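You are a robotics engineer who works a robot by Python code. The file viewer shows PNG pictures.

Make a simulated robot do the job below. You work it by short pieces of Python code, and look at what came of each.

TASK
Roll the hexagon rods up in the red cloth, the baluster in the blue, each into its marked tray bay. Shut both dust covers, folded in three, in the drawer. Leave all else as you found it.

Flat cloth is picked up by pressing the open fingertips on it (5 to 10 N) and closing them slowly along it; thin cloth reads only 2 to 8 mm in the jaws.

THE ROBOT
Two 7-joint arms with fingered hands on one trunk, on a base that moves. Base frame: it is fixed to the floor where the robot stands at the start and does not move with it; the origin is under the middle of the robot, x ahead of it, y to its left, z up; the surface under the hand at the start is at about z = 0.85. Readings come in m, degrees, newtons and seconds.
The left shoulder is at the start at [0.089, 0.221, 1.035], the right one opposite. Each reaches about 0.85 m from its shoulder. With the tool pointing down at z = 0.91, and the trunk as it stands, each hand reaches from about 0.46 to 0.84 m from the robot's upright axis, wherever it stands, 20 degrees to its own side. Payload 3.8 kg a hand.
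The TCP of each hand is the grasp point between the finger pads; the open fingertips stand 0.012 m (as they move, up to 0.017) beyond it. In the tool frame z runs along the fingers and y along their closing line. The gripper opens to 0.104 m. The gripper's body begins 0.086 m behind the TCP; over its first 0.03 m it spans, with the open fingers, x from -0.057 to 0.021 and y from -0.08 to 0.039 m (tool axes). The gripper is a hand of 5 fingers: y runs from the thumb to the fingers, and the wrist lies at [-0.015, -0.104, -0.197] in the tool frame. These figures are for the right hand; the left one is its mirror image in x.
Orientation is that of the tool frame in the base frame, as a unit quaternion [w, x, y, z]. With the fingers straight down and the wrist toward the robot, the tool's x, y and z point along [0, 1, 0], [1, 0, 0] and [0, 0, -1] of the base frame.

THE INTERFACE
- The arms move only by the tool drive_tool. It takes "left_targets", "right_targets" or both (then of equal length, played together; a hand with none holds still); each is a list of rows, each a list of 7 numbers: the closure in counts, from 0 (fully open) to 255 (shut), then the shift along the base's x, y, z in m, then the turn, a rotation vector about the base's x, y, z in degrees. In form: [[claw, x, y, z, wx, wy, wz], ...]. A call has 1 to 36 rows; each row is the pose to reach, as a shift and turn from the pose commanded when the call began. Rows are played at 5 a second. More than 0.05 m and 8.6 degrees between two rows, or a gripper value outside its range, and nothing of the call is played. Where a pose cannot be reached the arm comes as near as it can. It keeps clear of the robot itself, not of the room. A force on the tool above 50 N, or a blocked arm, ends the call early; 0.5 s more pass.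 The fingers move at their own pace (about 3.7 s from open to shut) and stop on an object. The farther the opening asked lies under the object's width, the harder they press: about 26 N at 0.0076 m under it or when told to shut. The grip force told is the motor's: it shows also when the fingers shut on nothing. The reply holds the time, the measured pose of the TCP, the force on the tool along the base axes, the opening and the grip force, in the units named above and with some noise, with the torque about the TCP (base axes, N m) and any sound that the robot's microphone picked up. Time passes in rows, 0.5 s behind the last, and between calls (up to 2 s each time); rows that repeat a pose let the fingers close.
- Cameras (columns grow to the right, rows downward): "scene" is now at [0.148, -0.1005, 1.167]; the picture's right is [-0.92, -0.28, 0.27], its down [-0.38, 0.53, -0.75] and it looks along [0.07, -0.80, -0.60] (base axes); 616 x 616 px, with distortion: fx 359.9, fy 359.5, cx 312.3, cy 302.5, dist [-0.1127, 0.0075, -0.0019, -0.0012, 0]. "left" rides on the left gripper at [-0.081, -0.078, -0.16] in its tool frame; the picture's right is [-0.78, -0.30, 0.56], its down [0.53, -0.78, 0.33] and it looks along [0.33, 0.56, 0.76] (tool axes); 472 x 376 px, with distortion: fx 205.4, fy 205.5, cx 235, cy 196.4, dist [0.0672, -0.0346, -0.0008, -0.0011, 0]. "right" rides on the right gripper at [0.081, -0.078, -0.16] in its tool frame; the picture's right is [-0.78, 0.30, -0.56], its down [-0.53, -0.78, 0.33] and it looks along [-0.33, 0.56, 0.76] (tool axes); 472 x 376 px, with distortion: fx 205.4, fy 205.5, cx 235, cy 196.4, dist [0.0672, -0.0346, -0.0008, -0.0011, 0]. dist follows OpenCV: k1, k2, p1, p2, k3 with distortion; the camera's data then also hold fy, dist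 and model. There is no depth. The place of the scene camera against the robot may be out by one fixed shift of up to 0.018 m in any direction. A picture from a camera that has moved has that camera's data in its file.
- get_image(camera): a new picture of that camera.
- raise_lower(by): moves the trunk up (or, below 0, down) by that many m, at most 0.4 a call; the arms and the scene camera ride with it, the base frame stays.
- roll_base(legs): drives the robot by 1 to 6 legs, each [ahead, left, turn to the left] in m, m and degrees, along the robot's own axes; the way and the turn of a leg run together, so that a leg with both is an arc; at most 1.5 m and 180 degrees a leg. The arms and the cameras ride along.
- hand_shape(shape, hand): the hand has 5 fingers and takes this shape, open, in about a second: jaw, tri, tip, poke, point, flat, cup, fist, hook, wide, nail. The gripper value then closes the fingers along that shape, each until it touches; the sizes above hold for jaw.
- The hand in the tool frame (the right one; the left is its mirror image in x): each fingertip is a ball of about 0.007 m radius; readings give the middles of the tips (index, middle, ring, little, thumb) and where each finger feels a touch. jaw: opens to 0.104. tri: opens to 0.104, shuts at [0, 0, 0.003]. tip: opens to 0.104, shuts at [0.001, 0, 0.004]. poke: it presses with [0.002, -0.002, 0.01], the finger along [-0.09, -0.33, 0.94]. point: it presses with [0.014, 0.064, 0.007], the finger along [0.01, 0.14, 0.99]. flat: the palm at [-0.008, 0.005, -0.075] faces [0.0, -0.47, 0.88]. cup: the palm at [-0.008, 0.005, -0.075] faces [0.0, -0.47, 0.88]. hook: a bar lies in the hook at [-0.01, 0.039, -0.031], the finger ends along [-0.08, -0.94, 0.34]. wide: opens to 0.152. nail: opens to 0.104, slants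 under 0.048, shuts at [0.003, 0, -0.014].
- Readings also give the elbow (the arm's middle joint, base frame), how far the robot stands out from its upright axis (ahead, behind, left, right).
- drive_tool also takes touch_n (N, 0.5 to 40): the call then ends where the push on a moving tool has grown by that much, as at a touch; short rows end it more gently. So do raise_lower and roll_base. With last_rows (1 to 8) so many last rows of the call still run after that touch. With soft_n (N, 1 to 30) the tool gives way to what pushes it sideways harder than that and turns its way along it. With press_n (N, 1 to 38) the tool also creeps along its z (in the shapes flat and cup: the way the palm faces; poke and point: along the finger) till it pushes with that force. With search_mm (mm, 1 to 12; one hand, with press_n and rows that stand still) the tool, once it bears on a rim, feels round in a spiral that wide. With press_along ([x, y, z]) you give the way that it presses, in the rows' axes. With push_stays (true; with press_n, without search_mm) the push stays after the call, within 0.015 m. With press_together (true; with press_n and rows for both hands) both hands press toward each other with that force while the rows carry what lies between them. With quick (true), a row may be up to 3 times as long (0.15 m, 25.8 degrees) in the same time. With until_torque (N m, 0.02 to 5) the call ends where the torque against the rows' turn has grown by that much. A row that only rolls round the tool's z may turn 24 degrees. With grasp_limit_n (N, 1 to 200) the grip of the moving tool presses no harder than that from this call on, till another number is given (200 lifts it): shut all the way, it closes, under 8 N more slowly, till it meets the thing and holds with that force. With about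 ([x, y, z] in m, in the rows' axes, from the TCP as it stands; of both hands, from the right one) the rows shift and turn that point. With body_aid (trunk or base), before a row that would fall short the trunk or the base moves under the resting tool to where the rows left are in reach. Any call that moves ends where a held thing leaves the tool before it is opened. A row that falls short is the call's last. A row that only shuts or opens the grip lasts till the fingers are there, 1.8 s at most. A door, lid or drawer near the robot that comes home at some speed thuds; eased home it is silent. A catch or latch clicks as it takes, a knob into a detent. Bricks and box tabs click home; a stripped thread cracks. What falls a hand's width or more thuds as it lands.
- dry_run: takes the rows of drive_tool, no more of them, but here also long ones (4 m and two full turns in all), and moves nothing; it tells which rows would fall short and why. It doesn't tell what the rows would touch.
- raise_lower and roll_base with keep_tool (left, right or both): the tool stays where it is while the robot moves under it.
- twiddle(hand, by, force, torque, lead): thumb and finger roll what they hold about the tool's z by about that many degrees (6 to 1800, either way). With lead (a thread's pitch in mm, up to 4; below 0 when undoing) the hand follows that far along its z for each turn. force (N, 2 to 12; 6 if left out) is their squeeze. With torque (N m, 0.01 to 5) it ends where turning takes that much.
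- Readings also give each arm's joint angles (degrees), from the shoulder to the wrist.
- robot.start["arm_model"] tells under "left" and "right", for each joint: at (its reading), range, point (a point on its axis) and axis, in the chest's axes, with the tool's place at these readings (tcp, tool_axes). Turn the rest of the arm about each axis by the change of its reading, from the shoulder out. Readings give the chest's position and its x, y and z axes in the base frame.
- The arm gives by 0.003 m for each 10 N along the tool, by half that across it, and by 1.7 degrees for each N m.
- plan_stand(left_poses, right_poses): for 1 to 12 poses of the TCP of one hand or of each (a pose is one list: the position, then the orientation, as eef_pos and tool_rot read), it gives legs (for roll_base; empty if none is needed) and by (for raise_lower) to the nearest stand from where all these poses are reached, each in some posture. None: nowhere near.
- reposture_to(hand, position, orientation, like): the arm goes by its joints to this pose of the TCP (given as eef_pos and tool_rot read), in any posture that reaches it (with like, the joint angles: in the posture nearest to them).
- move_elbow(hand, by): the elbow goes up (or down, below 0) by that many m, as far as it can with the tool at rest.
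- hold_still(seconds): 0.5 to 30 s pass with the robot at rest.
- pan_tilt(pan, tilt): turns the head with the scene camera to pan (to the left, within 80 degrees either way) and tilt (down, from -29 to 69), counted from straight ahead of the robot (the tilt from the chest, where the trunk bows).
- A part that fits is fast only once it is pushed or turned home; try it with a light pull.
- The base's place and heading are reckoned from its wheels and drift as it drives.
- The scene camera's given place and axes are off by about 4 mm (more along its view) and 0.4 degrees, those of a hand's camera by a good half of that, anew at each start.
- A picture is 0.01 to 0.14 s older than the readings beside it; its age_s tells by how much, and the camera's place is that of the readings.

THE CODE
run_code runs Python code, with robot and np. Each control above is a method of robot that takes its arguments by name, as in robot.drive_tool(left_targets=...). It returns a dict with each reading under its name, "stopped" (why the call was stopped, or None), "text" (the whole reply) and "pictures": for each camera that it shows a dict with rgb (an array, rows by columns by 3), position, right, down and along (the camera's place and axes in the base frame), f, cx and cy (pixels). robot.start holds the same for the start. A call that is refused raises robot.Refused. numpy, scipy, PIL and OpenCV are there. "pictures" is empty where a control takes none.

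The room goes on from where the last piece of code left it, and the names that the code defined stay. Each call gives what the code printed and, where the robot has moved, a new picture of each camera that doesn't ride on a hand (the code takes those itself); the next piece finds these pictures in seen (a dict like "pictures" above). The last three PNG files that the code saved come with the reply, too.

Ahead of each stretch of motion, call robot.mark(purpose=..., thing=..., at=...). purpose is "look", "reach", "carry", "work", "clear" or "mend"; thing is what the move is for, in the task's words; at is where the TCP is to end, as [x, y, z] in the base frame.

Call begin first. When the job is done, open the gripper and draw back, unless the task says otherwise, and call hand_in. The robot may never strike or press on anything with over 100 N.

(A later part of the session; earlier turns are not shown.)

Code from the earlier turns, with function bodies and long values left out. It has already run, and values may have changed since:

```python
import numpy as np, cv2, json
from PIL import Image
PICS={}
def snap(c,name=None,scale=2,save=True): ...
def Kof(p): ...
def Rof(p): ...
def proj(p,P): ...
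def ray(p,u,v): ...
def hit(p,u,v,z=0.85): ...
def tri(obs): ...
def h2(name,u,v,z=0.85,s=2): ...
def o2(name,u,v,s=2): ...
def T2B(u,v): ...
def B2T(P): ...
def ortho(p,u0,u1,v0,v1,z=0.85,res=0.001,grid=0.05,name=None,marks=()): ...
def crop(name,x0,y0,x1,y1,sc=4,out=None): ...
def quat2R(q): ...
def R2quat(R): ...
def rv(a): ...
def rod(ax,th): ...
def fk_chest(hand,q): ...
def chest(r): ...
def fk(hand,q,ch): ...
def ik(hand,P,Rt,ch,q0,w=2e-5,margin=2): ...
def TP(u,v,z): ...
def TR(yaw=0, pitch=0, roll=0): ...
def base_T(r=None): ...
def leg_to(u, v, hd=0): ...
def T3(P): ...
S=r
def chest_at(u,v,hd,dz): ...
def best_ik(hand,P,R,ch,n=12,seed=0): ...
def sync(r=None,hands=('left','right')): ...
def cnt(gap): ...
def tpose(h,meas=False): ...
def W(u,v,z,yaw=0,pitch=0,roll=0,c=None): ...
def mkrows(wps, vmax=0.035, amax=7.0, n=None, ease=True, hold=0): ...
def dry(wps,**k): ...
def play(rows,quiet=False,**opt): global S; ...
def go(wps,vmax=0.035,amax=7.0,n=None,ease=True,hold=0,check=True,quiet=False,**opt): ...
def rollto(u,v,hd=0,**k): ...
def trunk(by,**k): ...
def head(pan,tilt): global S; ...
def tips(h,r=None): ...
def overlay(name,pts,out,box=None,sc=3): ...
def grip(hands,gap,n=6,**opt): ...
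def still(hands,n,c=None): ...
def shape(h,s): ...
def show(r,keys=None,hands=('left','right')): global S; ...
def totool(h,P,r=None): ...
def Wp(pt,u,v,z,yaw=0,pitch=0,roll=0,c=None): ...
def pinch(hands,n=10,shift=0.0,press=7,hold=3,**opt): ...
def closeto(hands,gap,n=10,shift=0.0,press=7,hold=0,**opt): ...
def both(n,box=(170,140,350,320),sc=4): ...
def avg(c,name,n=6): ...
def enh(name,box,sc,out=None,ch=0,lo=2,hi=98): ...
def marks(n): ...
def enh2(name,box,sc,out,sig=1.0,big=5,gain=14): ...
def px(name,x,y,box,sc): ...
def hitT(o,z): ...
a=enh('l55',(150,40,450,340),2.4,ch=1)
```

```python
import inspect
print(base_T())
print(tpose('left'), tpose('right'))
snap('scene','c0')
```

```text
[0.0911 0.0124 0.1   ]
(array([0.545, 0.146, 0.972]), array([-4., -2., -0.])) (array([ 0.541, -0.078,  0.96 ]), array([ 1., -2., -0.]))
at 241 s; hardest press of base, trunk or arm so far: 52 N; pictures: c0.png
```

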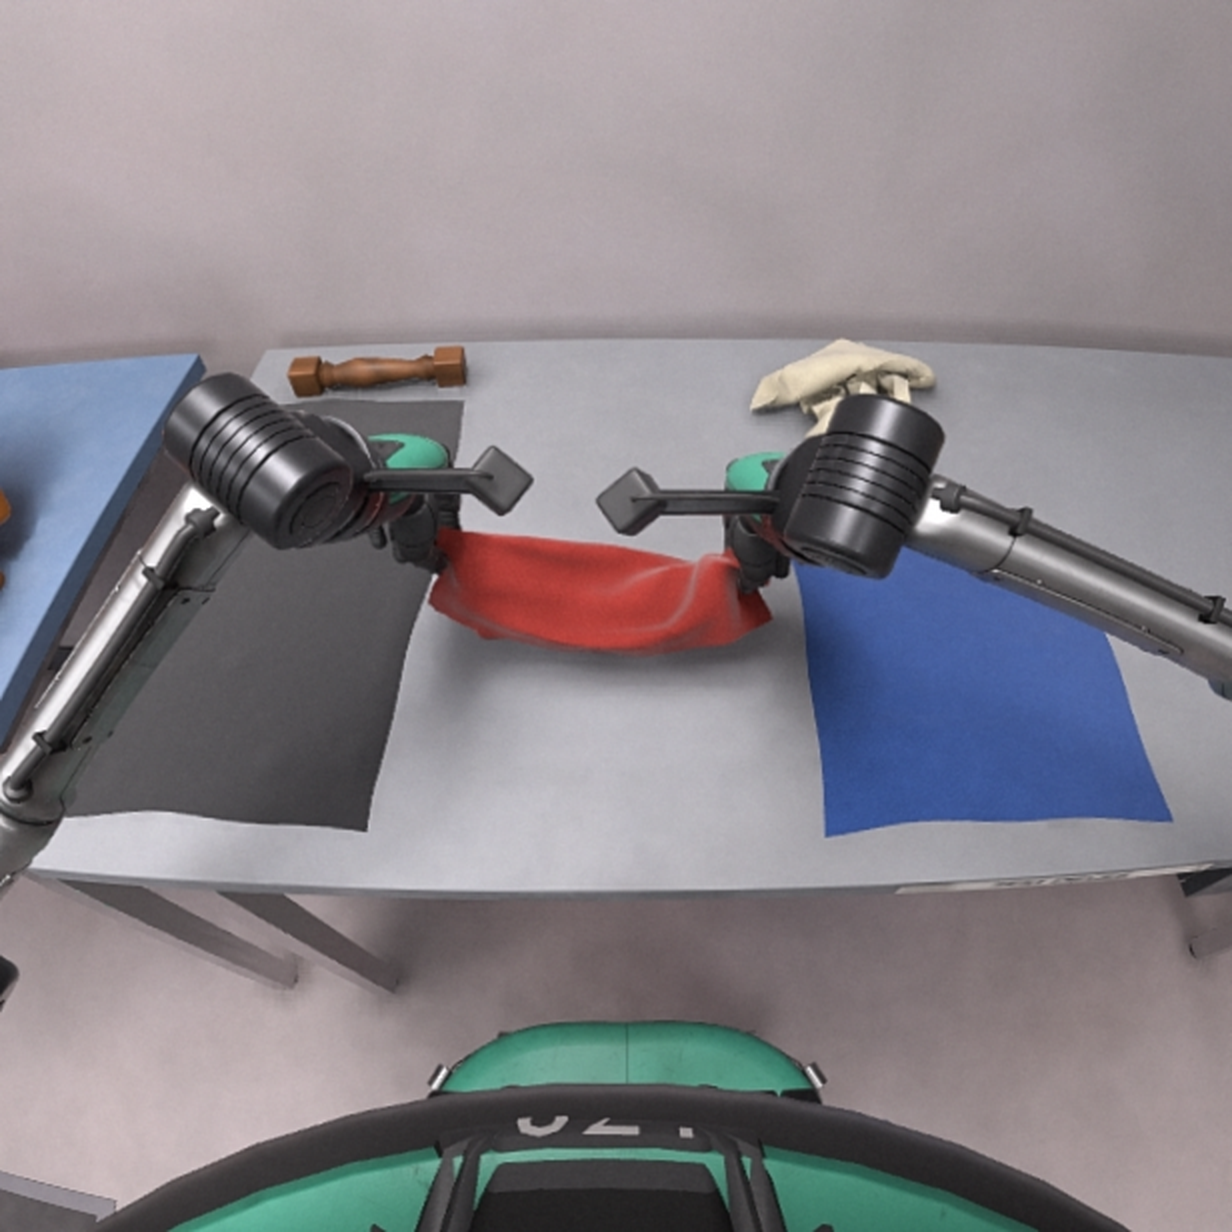

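```python
snap('left','l0',scale=2); snap('right','r0',scale=2)
print(S['text'])
```

```text
t: 241.1
left_eef_pos: [0.5637, 0.0215, 0.9691]
left_tool_rot: [0.011, 0.804, 0.594, 0.01]
left_force: [-0.8, -0.3, -2.0]
left_mean force: [-0.77, -0.26, -1.74]
left_wrist_torque: [0.0, -0.1, 0.01]
left_finger_gap: 0.0042
left_grip_force: 18.2
left_shape: jaw
left_fingertips: [[-0.0052, 0.0109, 0.0039], [0.0115, 0.0074, 0.0031], [0.0278, 0.0045, 0.0006], [0.0434, 0.0071, -0.0116], [-0.0003, -0.0011, 0.0002]]
left_joint angles: [21.6, 30.7, -29.9, 123.8, 16.6, -88.8, 36.2]
left_elbow: [0.296, 0.3151, 1.0229]
right_eef_pos: [0.5105, -0.1961, 0.9583]
right_tool_rot: [0.014, 0.777, 0.629, 0.01]
right_force: [0.2, 1.1, -1.6]
right_mean force: [0.18, 0.98, -1.57]
right_wrist_torque: [-0.14, 0.02, -0.07]
right_finger_gap: 0.0078
right_grip_force: 18.0
right_shape: jaw
right_fingertips: [[0.0047, 0.0091, 0.0025], [-0.011, 0.0122, 0.0041], [-0.0288, 0.006, -0.0001], [-0.0431, 0.0081, -0.0115], [0.0001, -0.0044, 0.0007]]
right_joint angles: [48.2, 43.3, -63.1, 121.8, 24.7, -84.6, 65.8]
right_elbow: [0.193, -0.4409, 1.1068]
left joints allow a turn about the tool's z of: [220.0, -60.0]
right joints allow a turn about the tool's z of: [40.0, -230.0]
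trunk travel left (down, up): [-0.331, 0.126]
robot x, y, heading: [0.0916, -0.0081, -12.7]
stands out: [0.51, 0.36, 0.43, 0.47]
chest position: [0.0723, -0.0015, 1.2602]
chest axes: [[0.9748, -0.219, -0.0433], [0.2192, 0.9757, 0.0], [0.0423, -0.0095, 0.9991]]
head pan, tilt: [0.0, 49.9]
hardest press of base, trunk or arm so far: 52 N
stops so far: 1
at 241 s; hardest press of base, trunk or arm so far: 52 N; pictures: l0.png, r0.png
```

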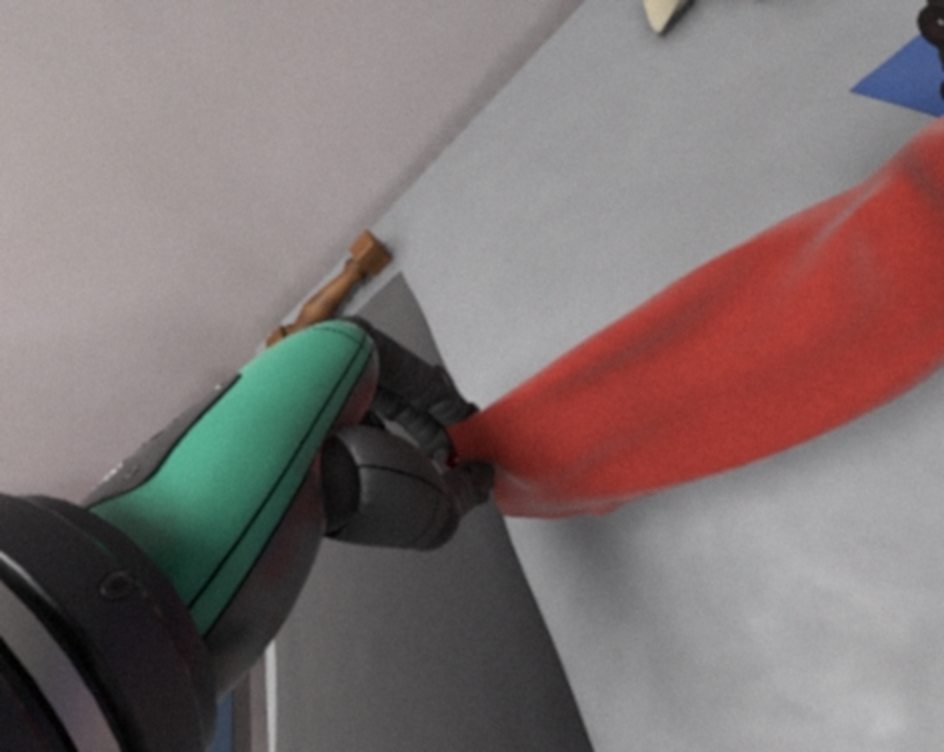

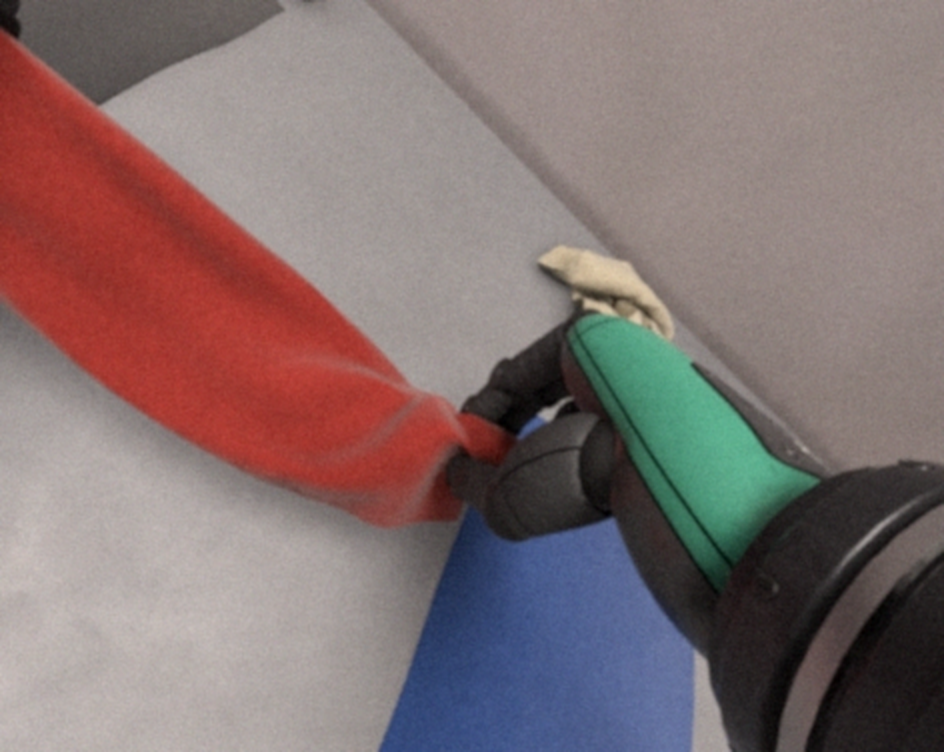

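```python
robot.mark(purpose='carry',thing='hexagon rods in the red cloth',at=TP(0.60,-0.90,0.93).tolist())
r=go({'left':[W(0.552,0.146,1.022,-4,-2)],'right':[W(0.548,-0.078,1.008,1,-2)]},vmax=0.015)
print(r['left_elbow'],r['right_elbow'])
r=rollto(0.085,-0.925,0)
snap('scene','c1')
```

```text
t 242.5 stopped: None
  left T [0.5516 0.1457 1.0191] ypr [-4.1 -1.4  0.2] F [-0.8, -0.2, -2.0] Tq [0.0, -0.1, -0.01] gap 0.0042 gf 18.0 q [ 28  28 -28 124  20 -97  35] elb [0.25 0.36 1.03]
  right T [ 0.5484 -0.078   1.0057] ypr [ 0.8 -2.  -0.1] F [0.3, 1.0, -1.7] Tq [-0.12, 0.03, -0.06] gap 0.0078 gf 17.9 q [ 52  42 -59 123  30 -90  63] elb [ 0.3  -0.38  1.12]
[0.3229, 0.2988, 1.034] [0.208, -0.4401, 1.1201]
t 248.1 stopped: None
  left T [ 0.5502 -0.7912  1.0194] ypr [-3.9 -1.5  0.3] F [-0.7, -0.4, -2.1] Tq [0.03, -0.09, -0.01] gap 0.0042 gf 18.2 q [ 28  28 -28 124  20 -97  35] elb [ 0.25 -0.57  1.03]
  right T [ 0.5477 -1.0145  1.0059] ypr [ 0.9 -2.  -0. ] F [0.1, 0.7, -1.6] Tq [-0.09, 0.02, -0.03] gap 0.0078 gf 17.4 q [ 52  42 -59 123  30 -90  63] elb [ 0.3  -1.32  1.12]
base [ 0.0873 -0.9205  0.4   ]
at 248 s; hardest press of base, trunk or arm so far: 52 N; pictures: scene, c1.png
```

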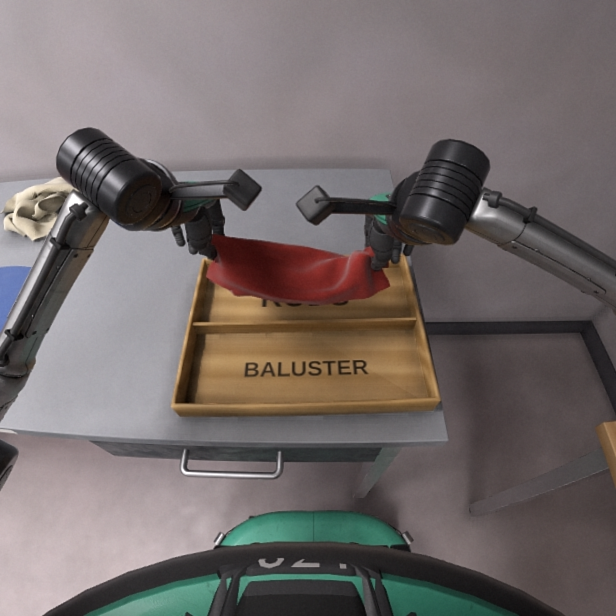

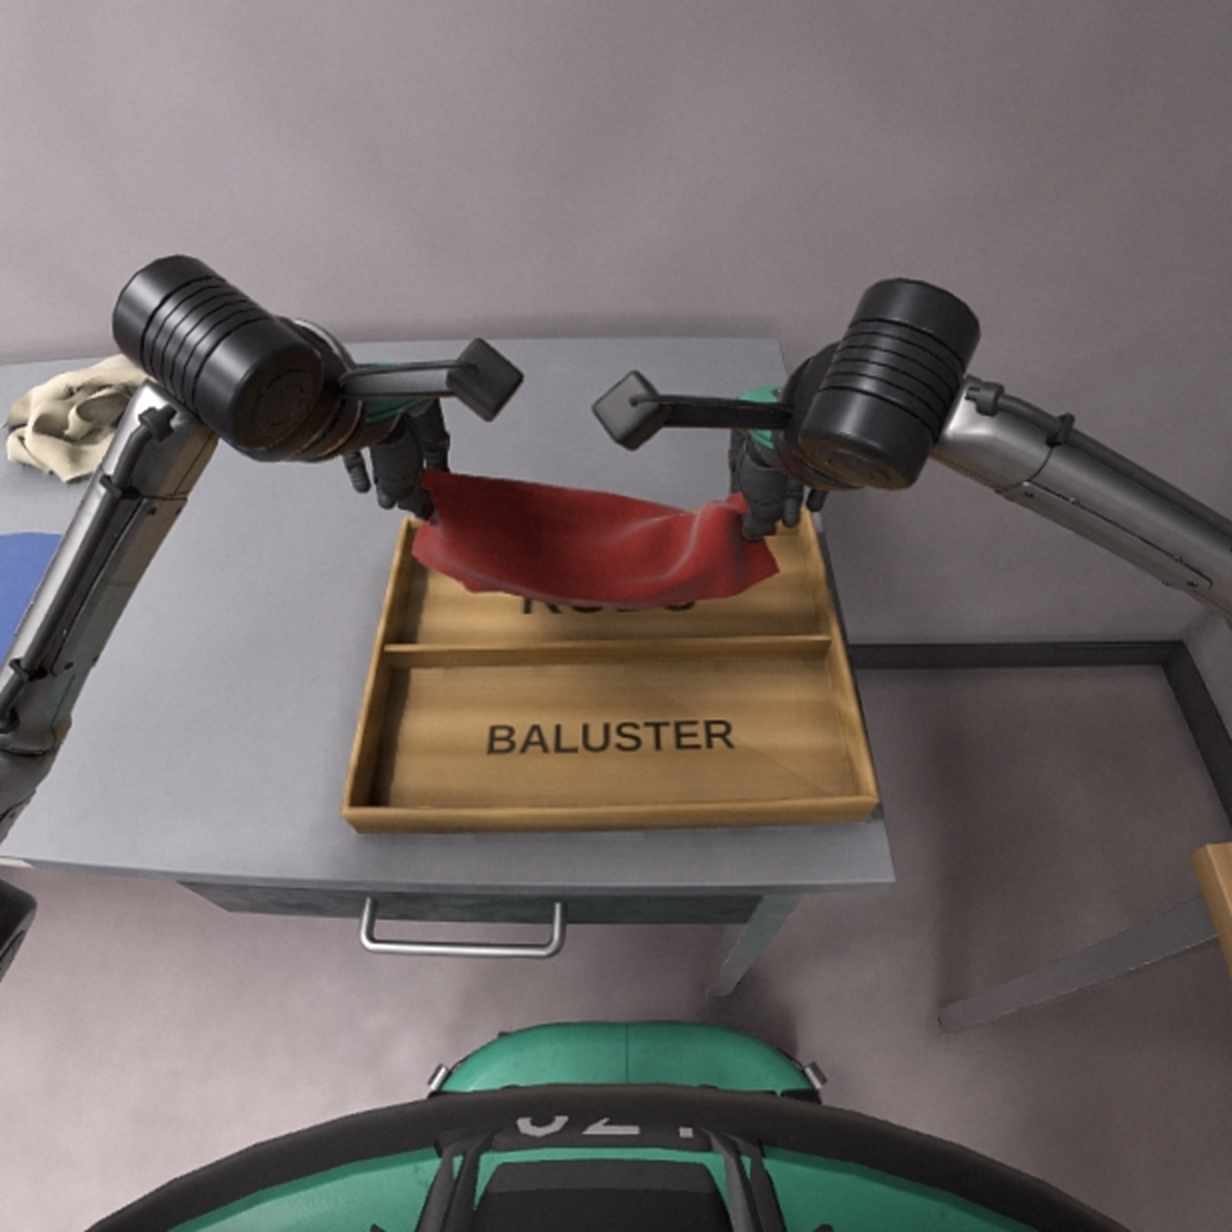

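```python
p=avg('scene','c1a',5)
for nm,(x,y) in dict(nl=(343,812),nr=(878,803),fl=(402,517),dl=(385,648),dr=(830,637),fr=(822,512)).items():
    print(nm,[np.round(h2('c1a',x,y,z),4) for z in (0.885,0.897)])
for nm,(x,y) in dict(bl=(358,832),br=(870,821),fl_in=(378,805),divbl=(395,668),divbr=(822,655),tr=(893,882),tl=(20,860)).items():
    print(nm,np.round(h2('c1a',x,y,0.853),4))
ortho(p,0.25,0.80,-1.2,-0.6,z=0.895,res=0.0006,name='o1')
snap('left','l1',scale=2); snap('right','r1',scale=2)
```

```text
nl [array([ 0.2119, -0.7851,  0.885 ]), array([ 0.2063, -0.789 ,  0.897 ])]
nr [array([ 0.1363, -1.1602,  0.885 ]), array([ 0.1326, -1.1548,  0.897 ])]
fl [array([ 0.5   , -0.8373,  0.885 ]), array([ 0.4872, -0.8398,  0.897 ])]
dl [array([ 0.3497, -0.819 ,  0.885 ]), array([ 0.3407, -0.822 ,  0.897 ])]
dr [array([ 0.2814, -1.1809,  0.885 ]), array([ 0.2741, -1.175 ,  0.897 ])]
fr [array([ 0.4202, -1.2301,  0.885 ]), array([ 0.4095, -1.223 ,  0.897 ])]
bl [ 0.2085 -0.7861  0.853 ]
br [ 0.1343 -1.1628  0.853 ]
fl_in [ 0.2274 -0.8018  0.853 ]
divbl [ 0.3507 -0.8191  0.853 ]
divbr [ 0.2844 -1.1825  0.853 ]
tr [ 0.0869 -1.1611  0.853 ]
tl [ 0.2301 -0.5135  0.853 ]
at 248 s; hardest press of base, trunk or arm so far: 52 N; pictures: o1.png, l1.png, r1.png
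```

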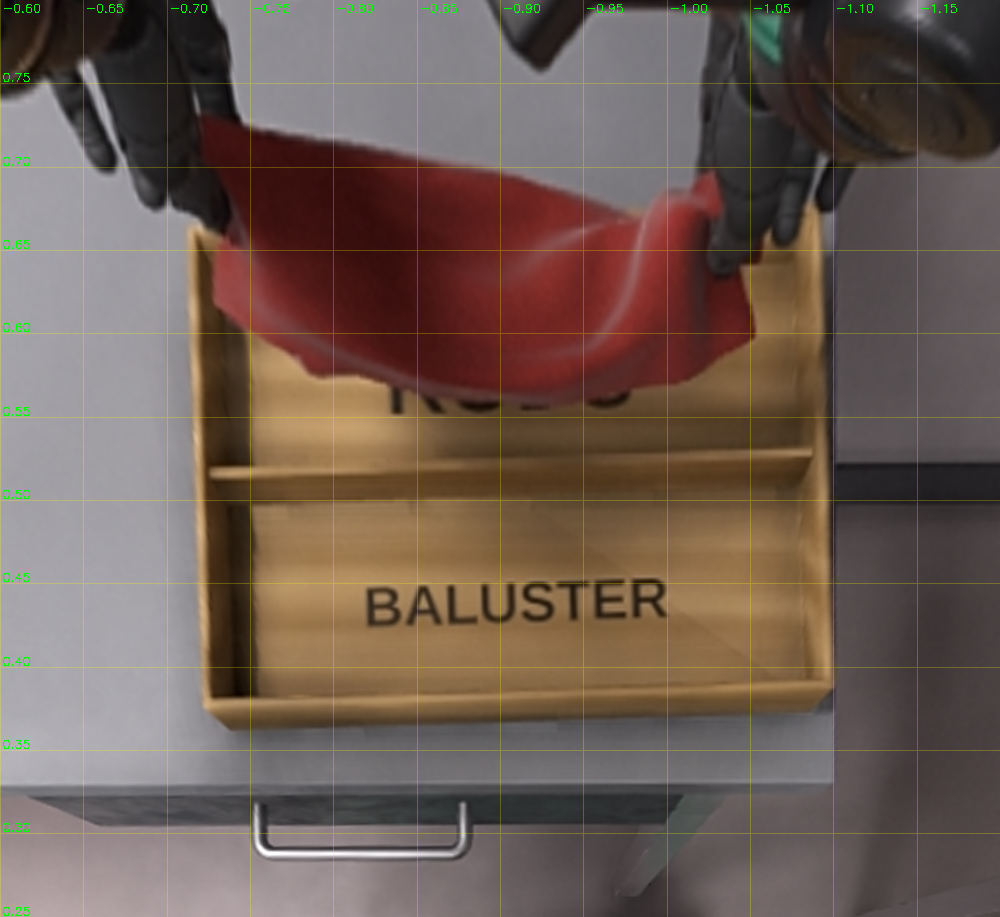

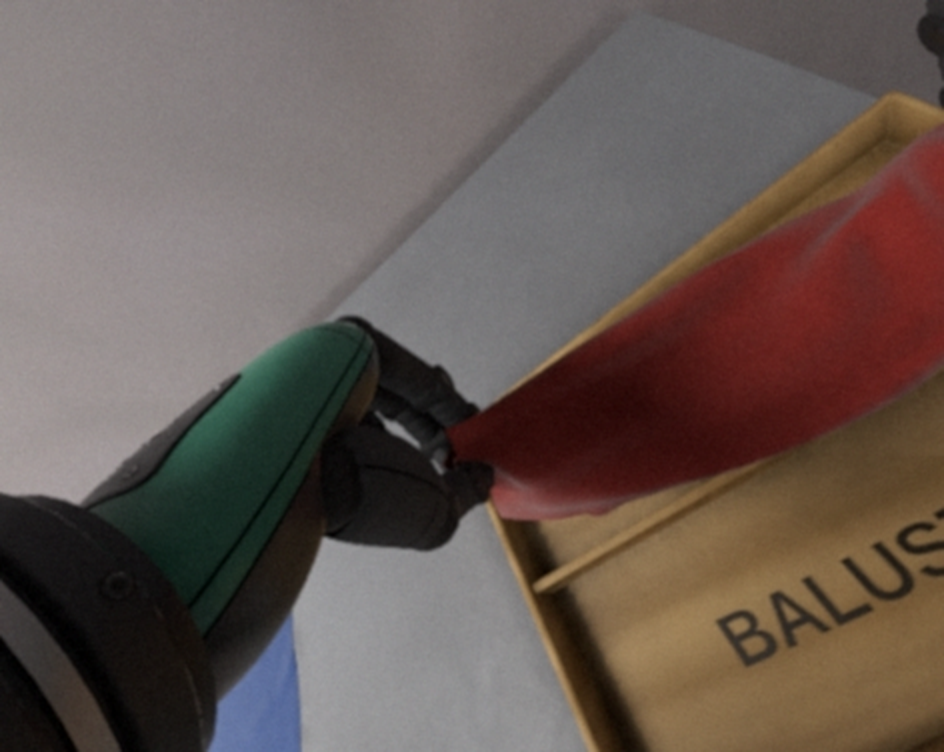

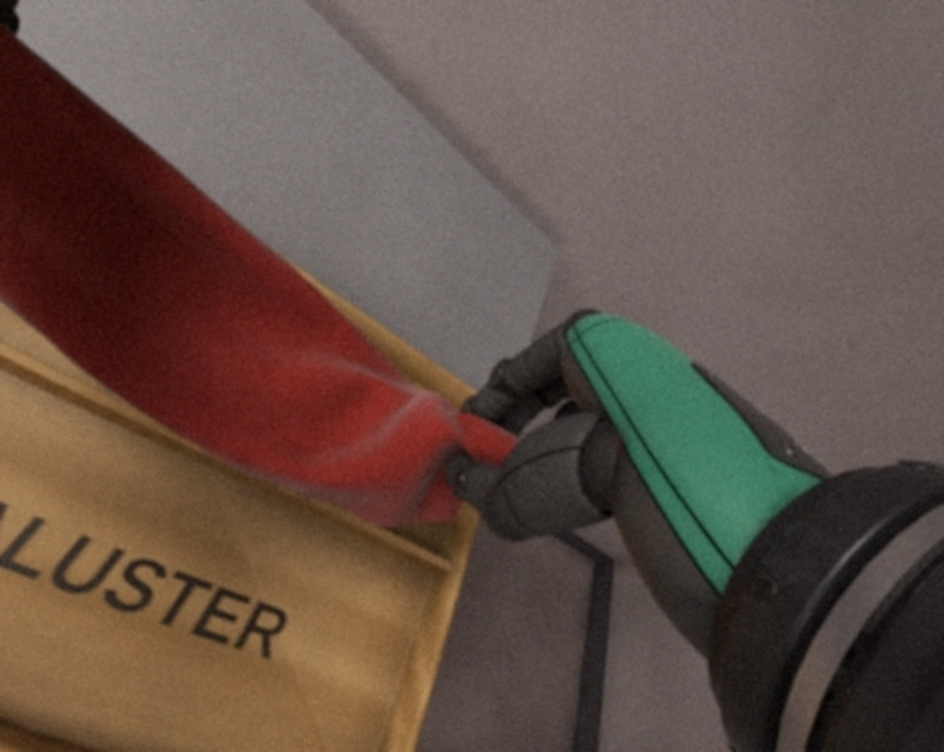

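```python
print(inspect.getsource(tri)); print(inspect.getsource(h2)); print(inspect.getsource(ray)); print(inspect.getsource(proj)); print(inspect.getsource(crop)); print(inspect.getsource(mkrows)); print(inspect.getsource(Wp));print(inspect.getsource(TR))
def hT(n,x,y,z=0.853): return T3(h2(n,x,y,z))
avg('left','l1',5); avg('right','r1',5)
a=crop('c1a',190,210,410,330,5); Image.fromarray(a).save('z1.png')
```

```text
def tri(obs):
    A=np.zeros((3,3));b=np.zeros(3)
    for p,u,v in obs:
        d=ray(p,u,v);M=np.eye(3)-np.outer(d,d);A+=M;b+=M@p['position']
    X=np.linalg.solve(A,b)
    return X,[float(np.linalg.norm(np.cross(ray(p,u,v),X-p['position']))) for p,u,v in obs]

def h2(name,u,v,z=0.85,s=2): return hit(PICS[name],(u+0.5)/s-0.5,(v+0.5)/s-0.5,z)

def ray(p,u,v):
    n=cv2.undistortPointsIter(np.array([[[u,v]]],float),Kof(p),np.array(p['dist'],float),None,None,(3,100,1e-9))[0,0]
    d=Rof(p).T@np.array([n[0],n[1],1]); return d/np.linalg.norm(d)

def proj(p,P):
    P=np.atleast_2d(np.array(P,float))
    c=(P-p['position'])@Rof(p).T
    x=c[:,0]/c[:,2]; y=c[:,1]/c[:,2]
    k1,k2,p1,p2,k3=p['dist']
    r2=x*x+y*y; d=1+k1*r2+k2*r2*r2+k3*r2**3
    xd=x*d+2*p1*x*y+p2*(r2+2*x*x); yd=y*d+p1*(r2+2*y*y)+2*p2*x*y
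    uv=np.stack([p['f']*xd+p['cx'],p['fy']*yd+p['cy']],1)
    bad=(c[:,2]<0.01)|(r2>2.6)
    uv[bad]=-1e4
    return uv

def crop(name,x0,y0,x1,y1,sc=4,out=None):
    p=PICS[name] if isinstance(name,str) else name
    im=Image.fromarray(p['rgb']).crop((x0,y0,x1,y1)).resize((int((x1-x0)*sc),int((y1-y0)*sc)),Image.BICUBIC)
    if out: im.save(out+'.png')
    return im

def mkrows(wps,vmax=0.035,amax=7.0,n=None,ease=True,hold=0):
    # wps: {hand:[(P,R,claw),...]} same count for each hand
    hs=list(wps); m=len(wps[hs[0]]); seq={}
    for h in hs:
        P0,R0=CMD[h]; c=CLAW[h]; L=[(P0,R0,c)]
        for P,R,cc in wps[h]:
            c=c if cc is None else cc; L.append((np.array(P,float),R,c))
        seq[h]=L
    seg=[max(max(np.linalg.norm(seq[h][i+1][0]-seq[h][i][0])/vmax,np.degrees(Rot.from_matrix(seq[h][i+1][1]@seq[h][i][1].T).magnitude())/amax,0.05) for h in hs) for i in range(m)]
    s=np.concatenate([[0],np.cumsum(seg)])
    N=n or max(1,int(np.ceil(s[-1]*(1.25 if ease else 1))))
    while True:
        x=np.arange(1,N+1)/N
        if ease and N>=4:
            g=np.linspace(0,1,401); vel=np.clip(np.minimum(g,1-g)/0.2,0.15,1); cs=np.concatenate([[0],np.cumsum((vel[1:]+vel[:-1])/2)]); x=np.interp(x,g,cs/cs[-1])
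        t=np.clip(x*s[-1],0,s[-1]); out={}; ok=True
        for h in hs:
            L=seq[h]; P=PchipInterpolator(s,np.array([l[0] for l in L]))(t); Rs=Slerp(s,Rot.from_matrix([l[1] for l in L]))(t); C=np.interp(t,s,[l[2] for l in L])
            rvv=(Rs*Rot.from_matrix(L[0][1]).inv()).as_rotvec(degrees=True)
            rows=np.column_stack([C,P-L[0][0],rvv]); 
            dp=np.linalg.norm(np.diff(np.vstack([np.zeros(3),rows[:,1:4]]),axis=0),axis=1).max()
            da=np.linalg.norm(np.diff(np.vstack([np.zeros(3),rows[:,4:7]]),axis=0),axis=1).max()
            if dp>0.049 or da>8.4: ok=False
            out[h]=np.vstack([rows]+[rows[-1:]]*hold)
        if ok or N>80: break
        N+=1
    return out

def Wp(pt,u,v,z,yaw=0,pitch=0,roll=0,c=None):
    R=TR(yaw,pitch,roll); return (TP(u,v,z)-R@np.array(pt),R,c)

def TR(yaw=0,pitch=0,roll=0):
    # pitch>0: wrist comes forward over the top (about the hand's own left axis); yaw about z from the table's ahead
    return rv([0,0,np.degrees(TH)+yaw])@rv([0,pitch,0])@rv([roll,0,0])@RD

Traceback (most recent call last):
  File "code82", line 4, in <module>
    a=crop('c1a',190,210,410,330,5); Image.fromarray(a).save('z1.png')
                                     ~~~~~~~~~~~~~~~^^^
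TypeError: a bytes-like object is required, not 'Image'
at 248 s; hardest press of base, trunk or arm so far: 52 N; pictures: none, as the robot has not moved
```

```python
def gam(im,g=0.6): 
    a=np.array(im).astype(float)/255; return Image.fromarray((a**g*255).astype(np.uint8))
gam(crop('c1a',190,210,410,330,5)).save('z1.png')
gam(crop('l1',200,40,472,290,4)).save('z2.png')
gam(crop('r1',0,10,272,290,4)).save('z3.png')
def t2(*obs):
    X,e=tri([(PICS[n],(x+.5)/2-.5,(y+.5)/2-.5) for n,x,y in obs]); return np.round(T3(X),4),np.round(e,4)
print(t2(('c1a',413,552),('l1',503,516)))
print(t2(('c1a',779,571),('r1',460,520)))
print(t2(('c1a',468,590),('l1',603,513)))
print(t2(('c1a',735,595),('r1',388,526)))
```

```text
(array([ 0.5422, -0.7675,  0.9788]), array([0.0045, 0.0045]))
(array([ 0.5372, -1.0338,  0.9709]), array([0.0029, 0.0029]))
(array([ 0.5199, -0.811 ,  0.9649]), array([0.0062, 0.0062]))
(array([ 0.5202, -1.0009,  0.9625]), array([0.0025, 0.0025]))
at 248 s; hardest press of base, trunk or arm so far: 52 N; pictures: z1.png, z2.png, z3.png
```

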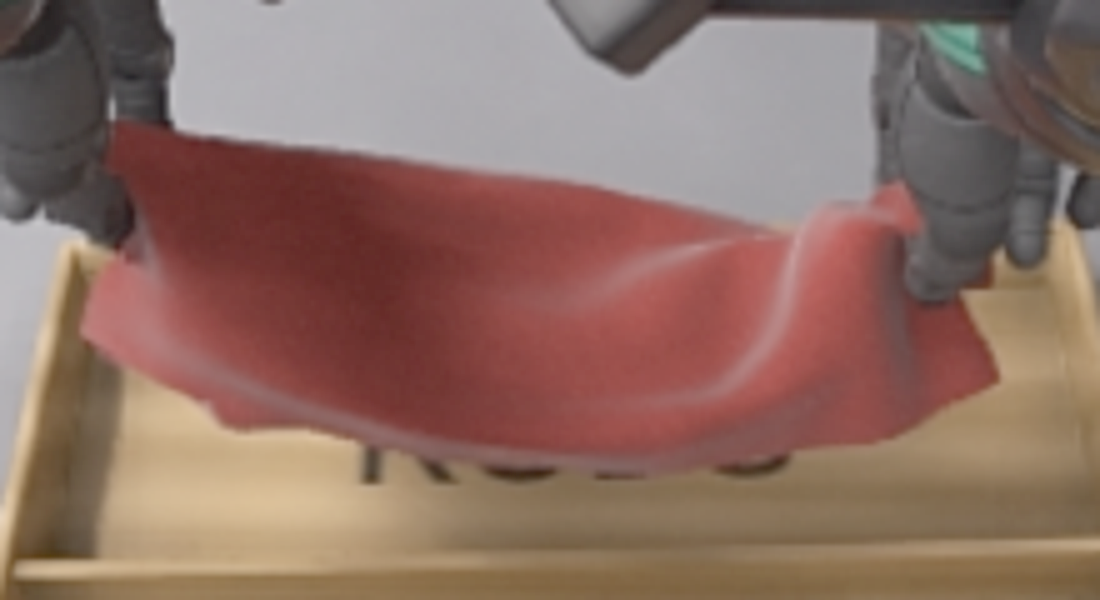

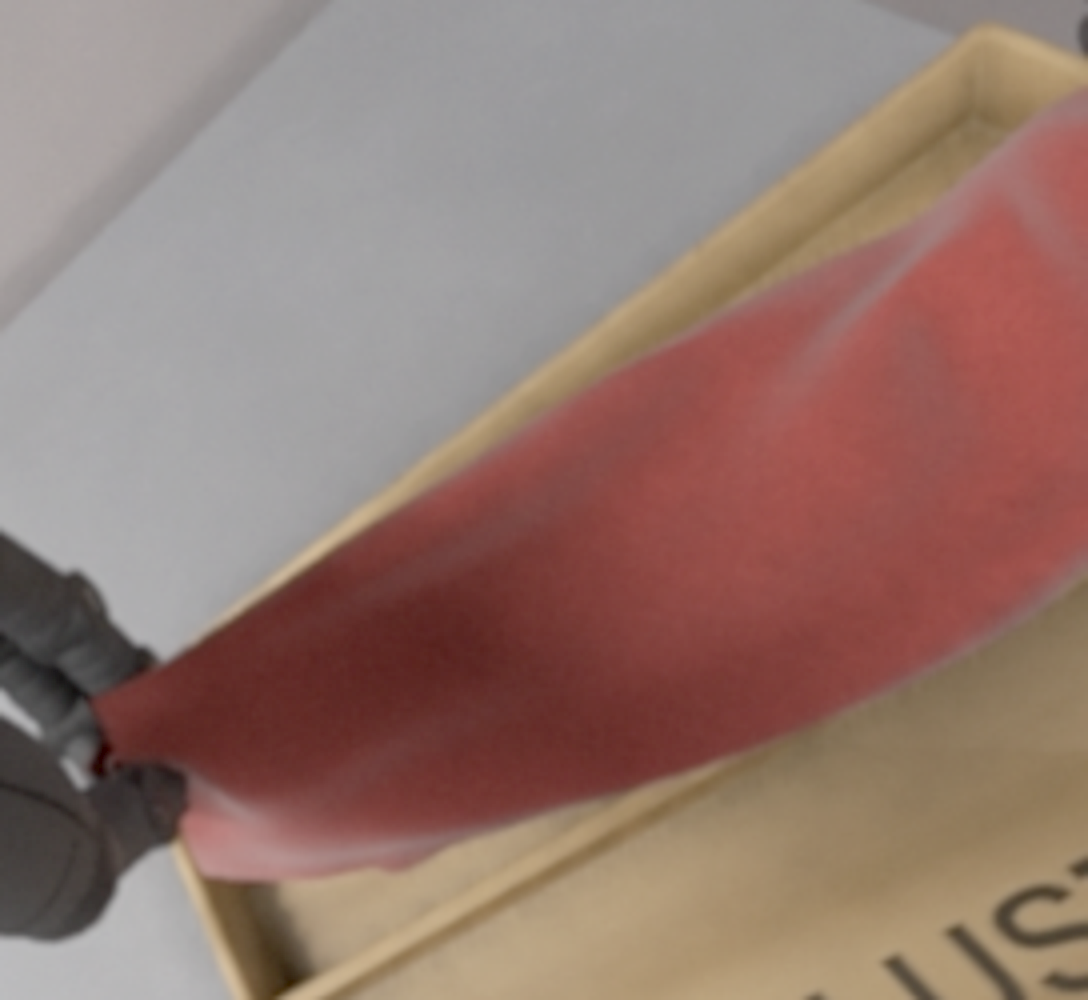

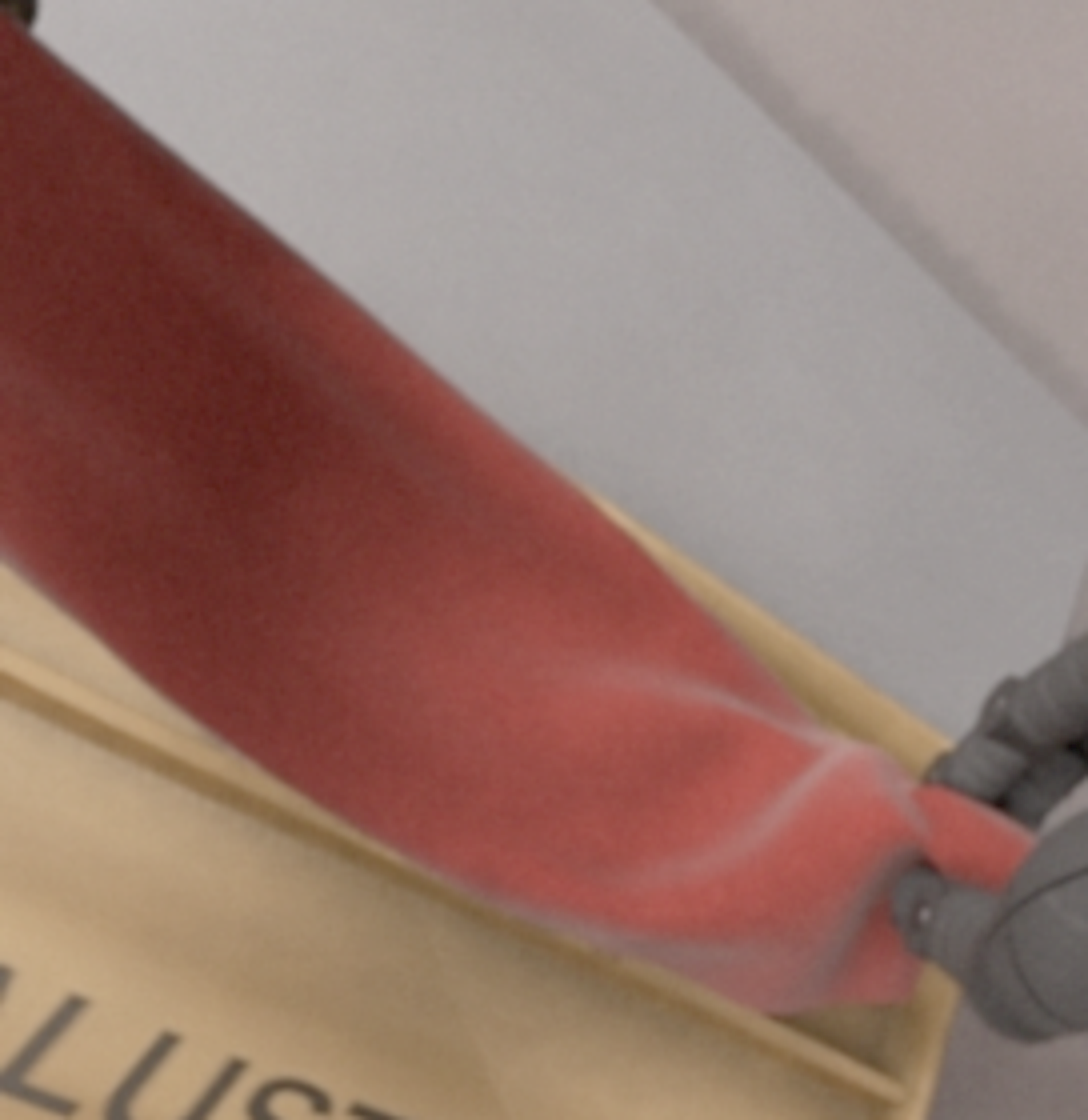

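```python
robot.mark(purpose='carry',thing='hexagon rods in the red cloth',at=TP(0.60,-0.905,0.90).tolist())
print(tpose('left'),tpose('right'))
r=go({'left':[W(0.585,-0.793,0.99,-3,-2),W(0.592,-0.793,0.93,-2,-2)],'right':[W(0.590,-1.016,0.977,1.5,-2),W(0.597,-1.016,0.917,2,-2)]},vmax=0.014,hold=2)
print(r['left_mean force'],r['right_mean force'])
snap('scene','c2',save=False); gam(crop('c2',170,190,440,400,4)).save('z1.png')
snap('left','l2',save=False); snap('right','r2',save=False)
Image.fromarray(np.hstack([gam(crop('l2',170,20,472,320,3)),gam(crop('r2',0,20,302,320,3))])).save('z2.png')
```

```text
(array([ 0.5502, -0.7912,  1.0194]), array([-3.8768, -1.5117,  0.3035])) (array([ 0.5477, -1.0145,  1.0059]), array([ 0.9438, -2.0407, -0.0326]))
t 250.9 stopped: None
  left T [ 0.5921 -0.7915  0.929 ] ypr [-2.  -2.2 -0.2] F [-1.1, -0.3, -1.7] Tq [0.03, -0.14, 0.02] gap 0.0042 gf 18.0 q [ 24  26 -32 110  13 -81  35] elb [ 0.23 -0.58  1.02]
  right T [ 0.5969 -1.0143  0.917 ] ypr [ 2.  -1.7 -0.2] F [0.0, 0.7, -1.6] Tq [-0.08, 0.0, -0.03] gap 0.0078 gf 17.3 q [ 48  38 -63 107  23 -75  60] elb [ 0.3  -1.3   1.09]
  > left_mean force: [-0.96, -0.4, -1.81]
  > right_mean force: [-0.03, 0.71, -1.72]
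[-0.96, -0.4, -1.81] [-0.03, 0.71, -1.72]
at 251 s; hardest press of base, trunk or arm so far: 52 N; pictures: scene, z1.png, z2.png
```

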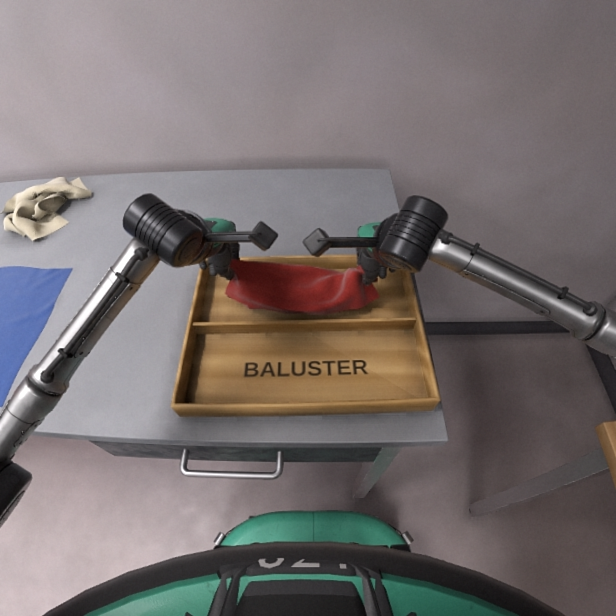

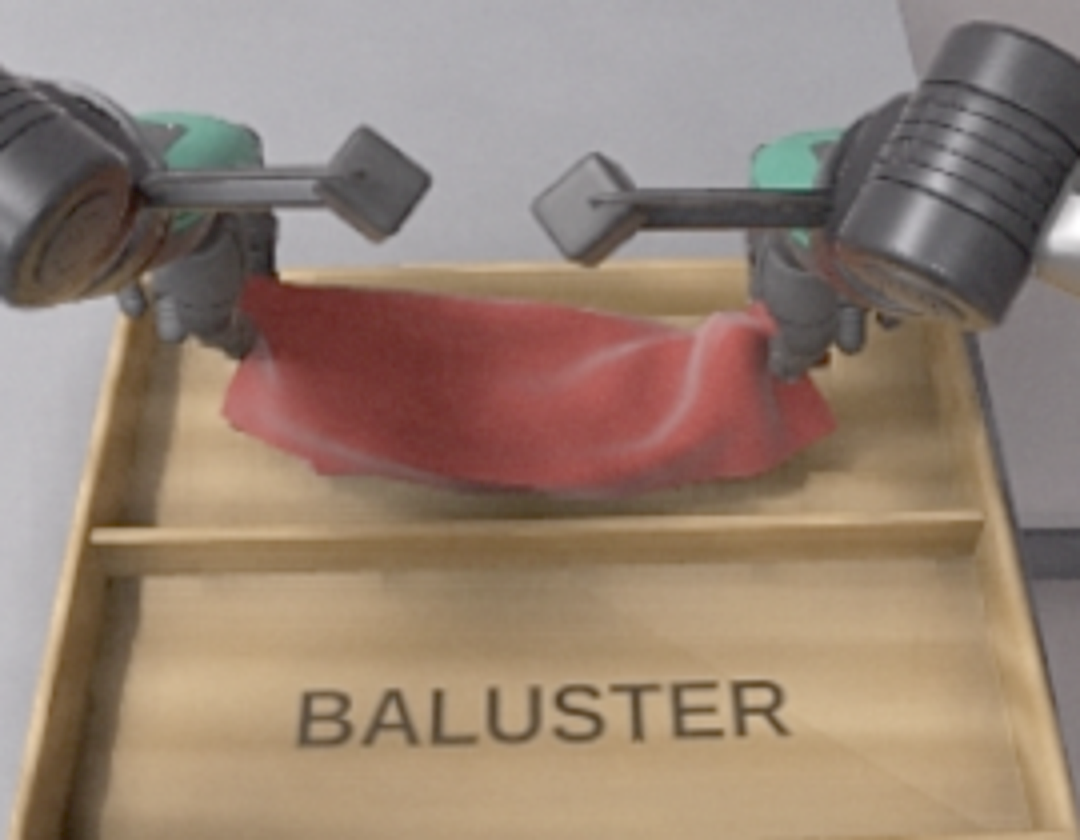

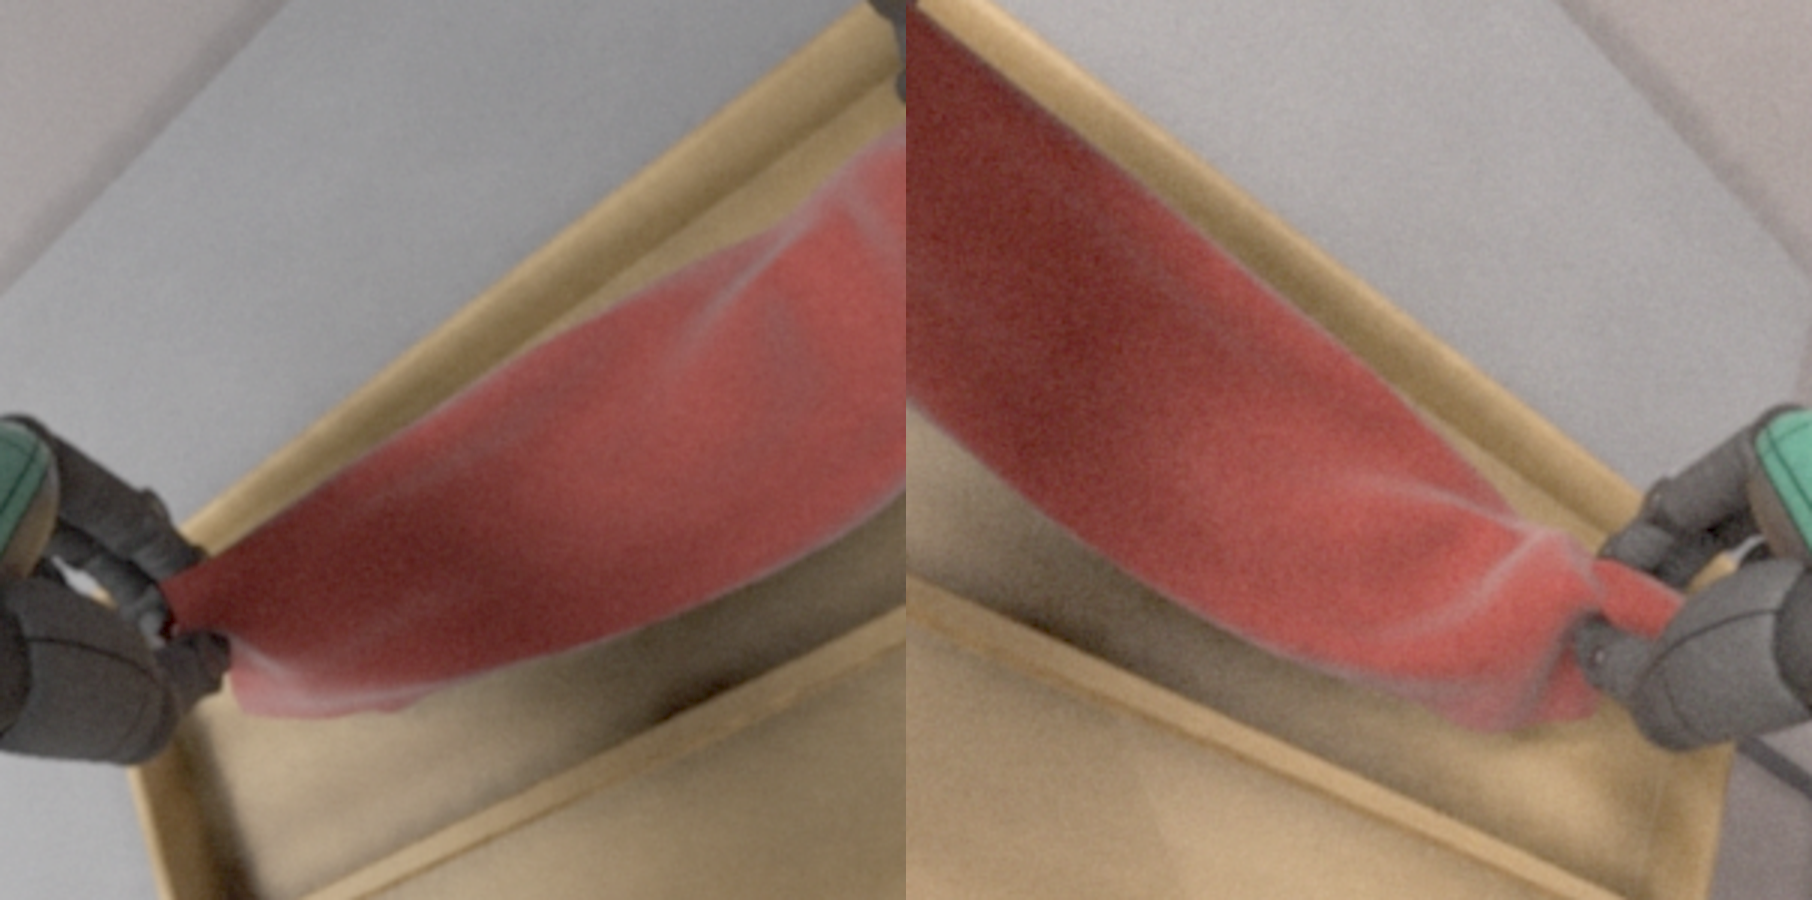

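```python
r=go({'left':[W(0.580,-0.793,0.916,-2,-2),W(0.581,-0.793,0.903,-2,-2)],'right':[W(0.585,-1.016,0.904,2,-2),W(0.586,-1.016,0.895,2,-2)]},vmax=0.005,hold=2)
def look3(n):
    snap('scene','c'+n,save=False); gam(crop('c'+n,170,190,440,400,4)).save('z1.png')
    snap('left','l'+n,save=False); snap('right','r'+n,save=False)
    Image.fromarray(np.hstack([gam(crop('l'+n,170,20,472,320,3)),gam(crop('r'+n,0,20,302,320,3))])).save('z2.png')
look3('3')
```

```text
t 253.1 stopped: None
  left T [ 0.5813 -0.7913  0.9024] ypr [-2.  -2.1 -0.3] F [-0.8, -0.4, 0.0] Tq [0.01, -0.11, 0.01] gap 0.0042 gf 17.4 q [ 21  27 -33 110  11 -77  37] elb [ 0.21 -0.58  1.01]
  right T [ 0.5858 -1.0146  0.8954] ypr [ 2.  -1.7 -0.2] F [0.1, 0.8, -0.7] Tq [-0.11, -0.02, -0.06] gap 0.0078 gf 18.2 q [ 46  39 -65 107  21 -73  62] elb [ 0.29 -1.3   1.09]
  > left_mean force: [-0.51, -0.44, -0.18]
  > right_mean force: [0.16, 0.85, -0.59]
at 253 s; hardest press of base, trunk or arm so far: 52 N; pictures: scene, z1.png, z2.png
```

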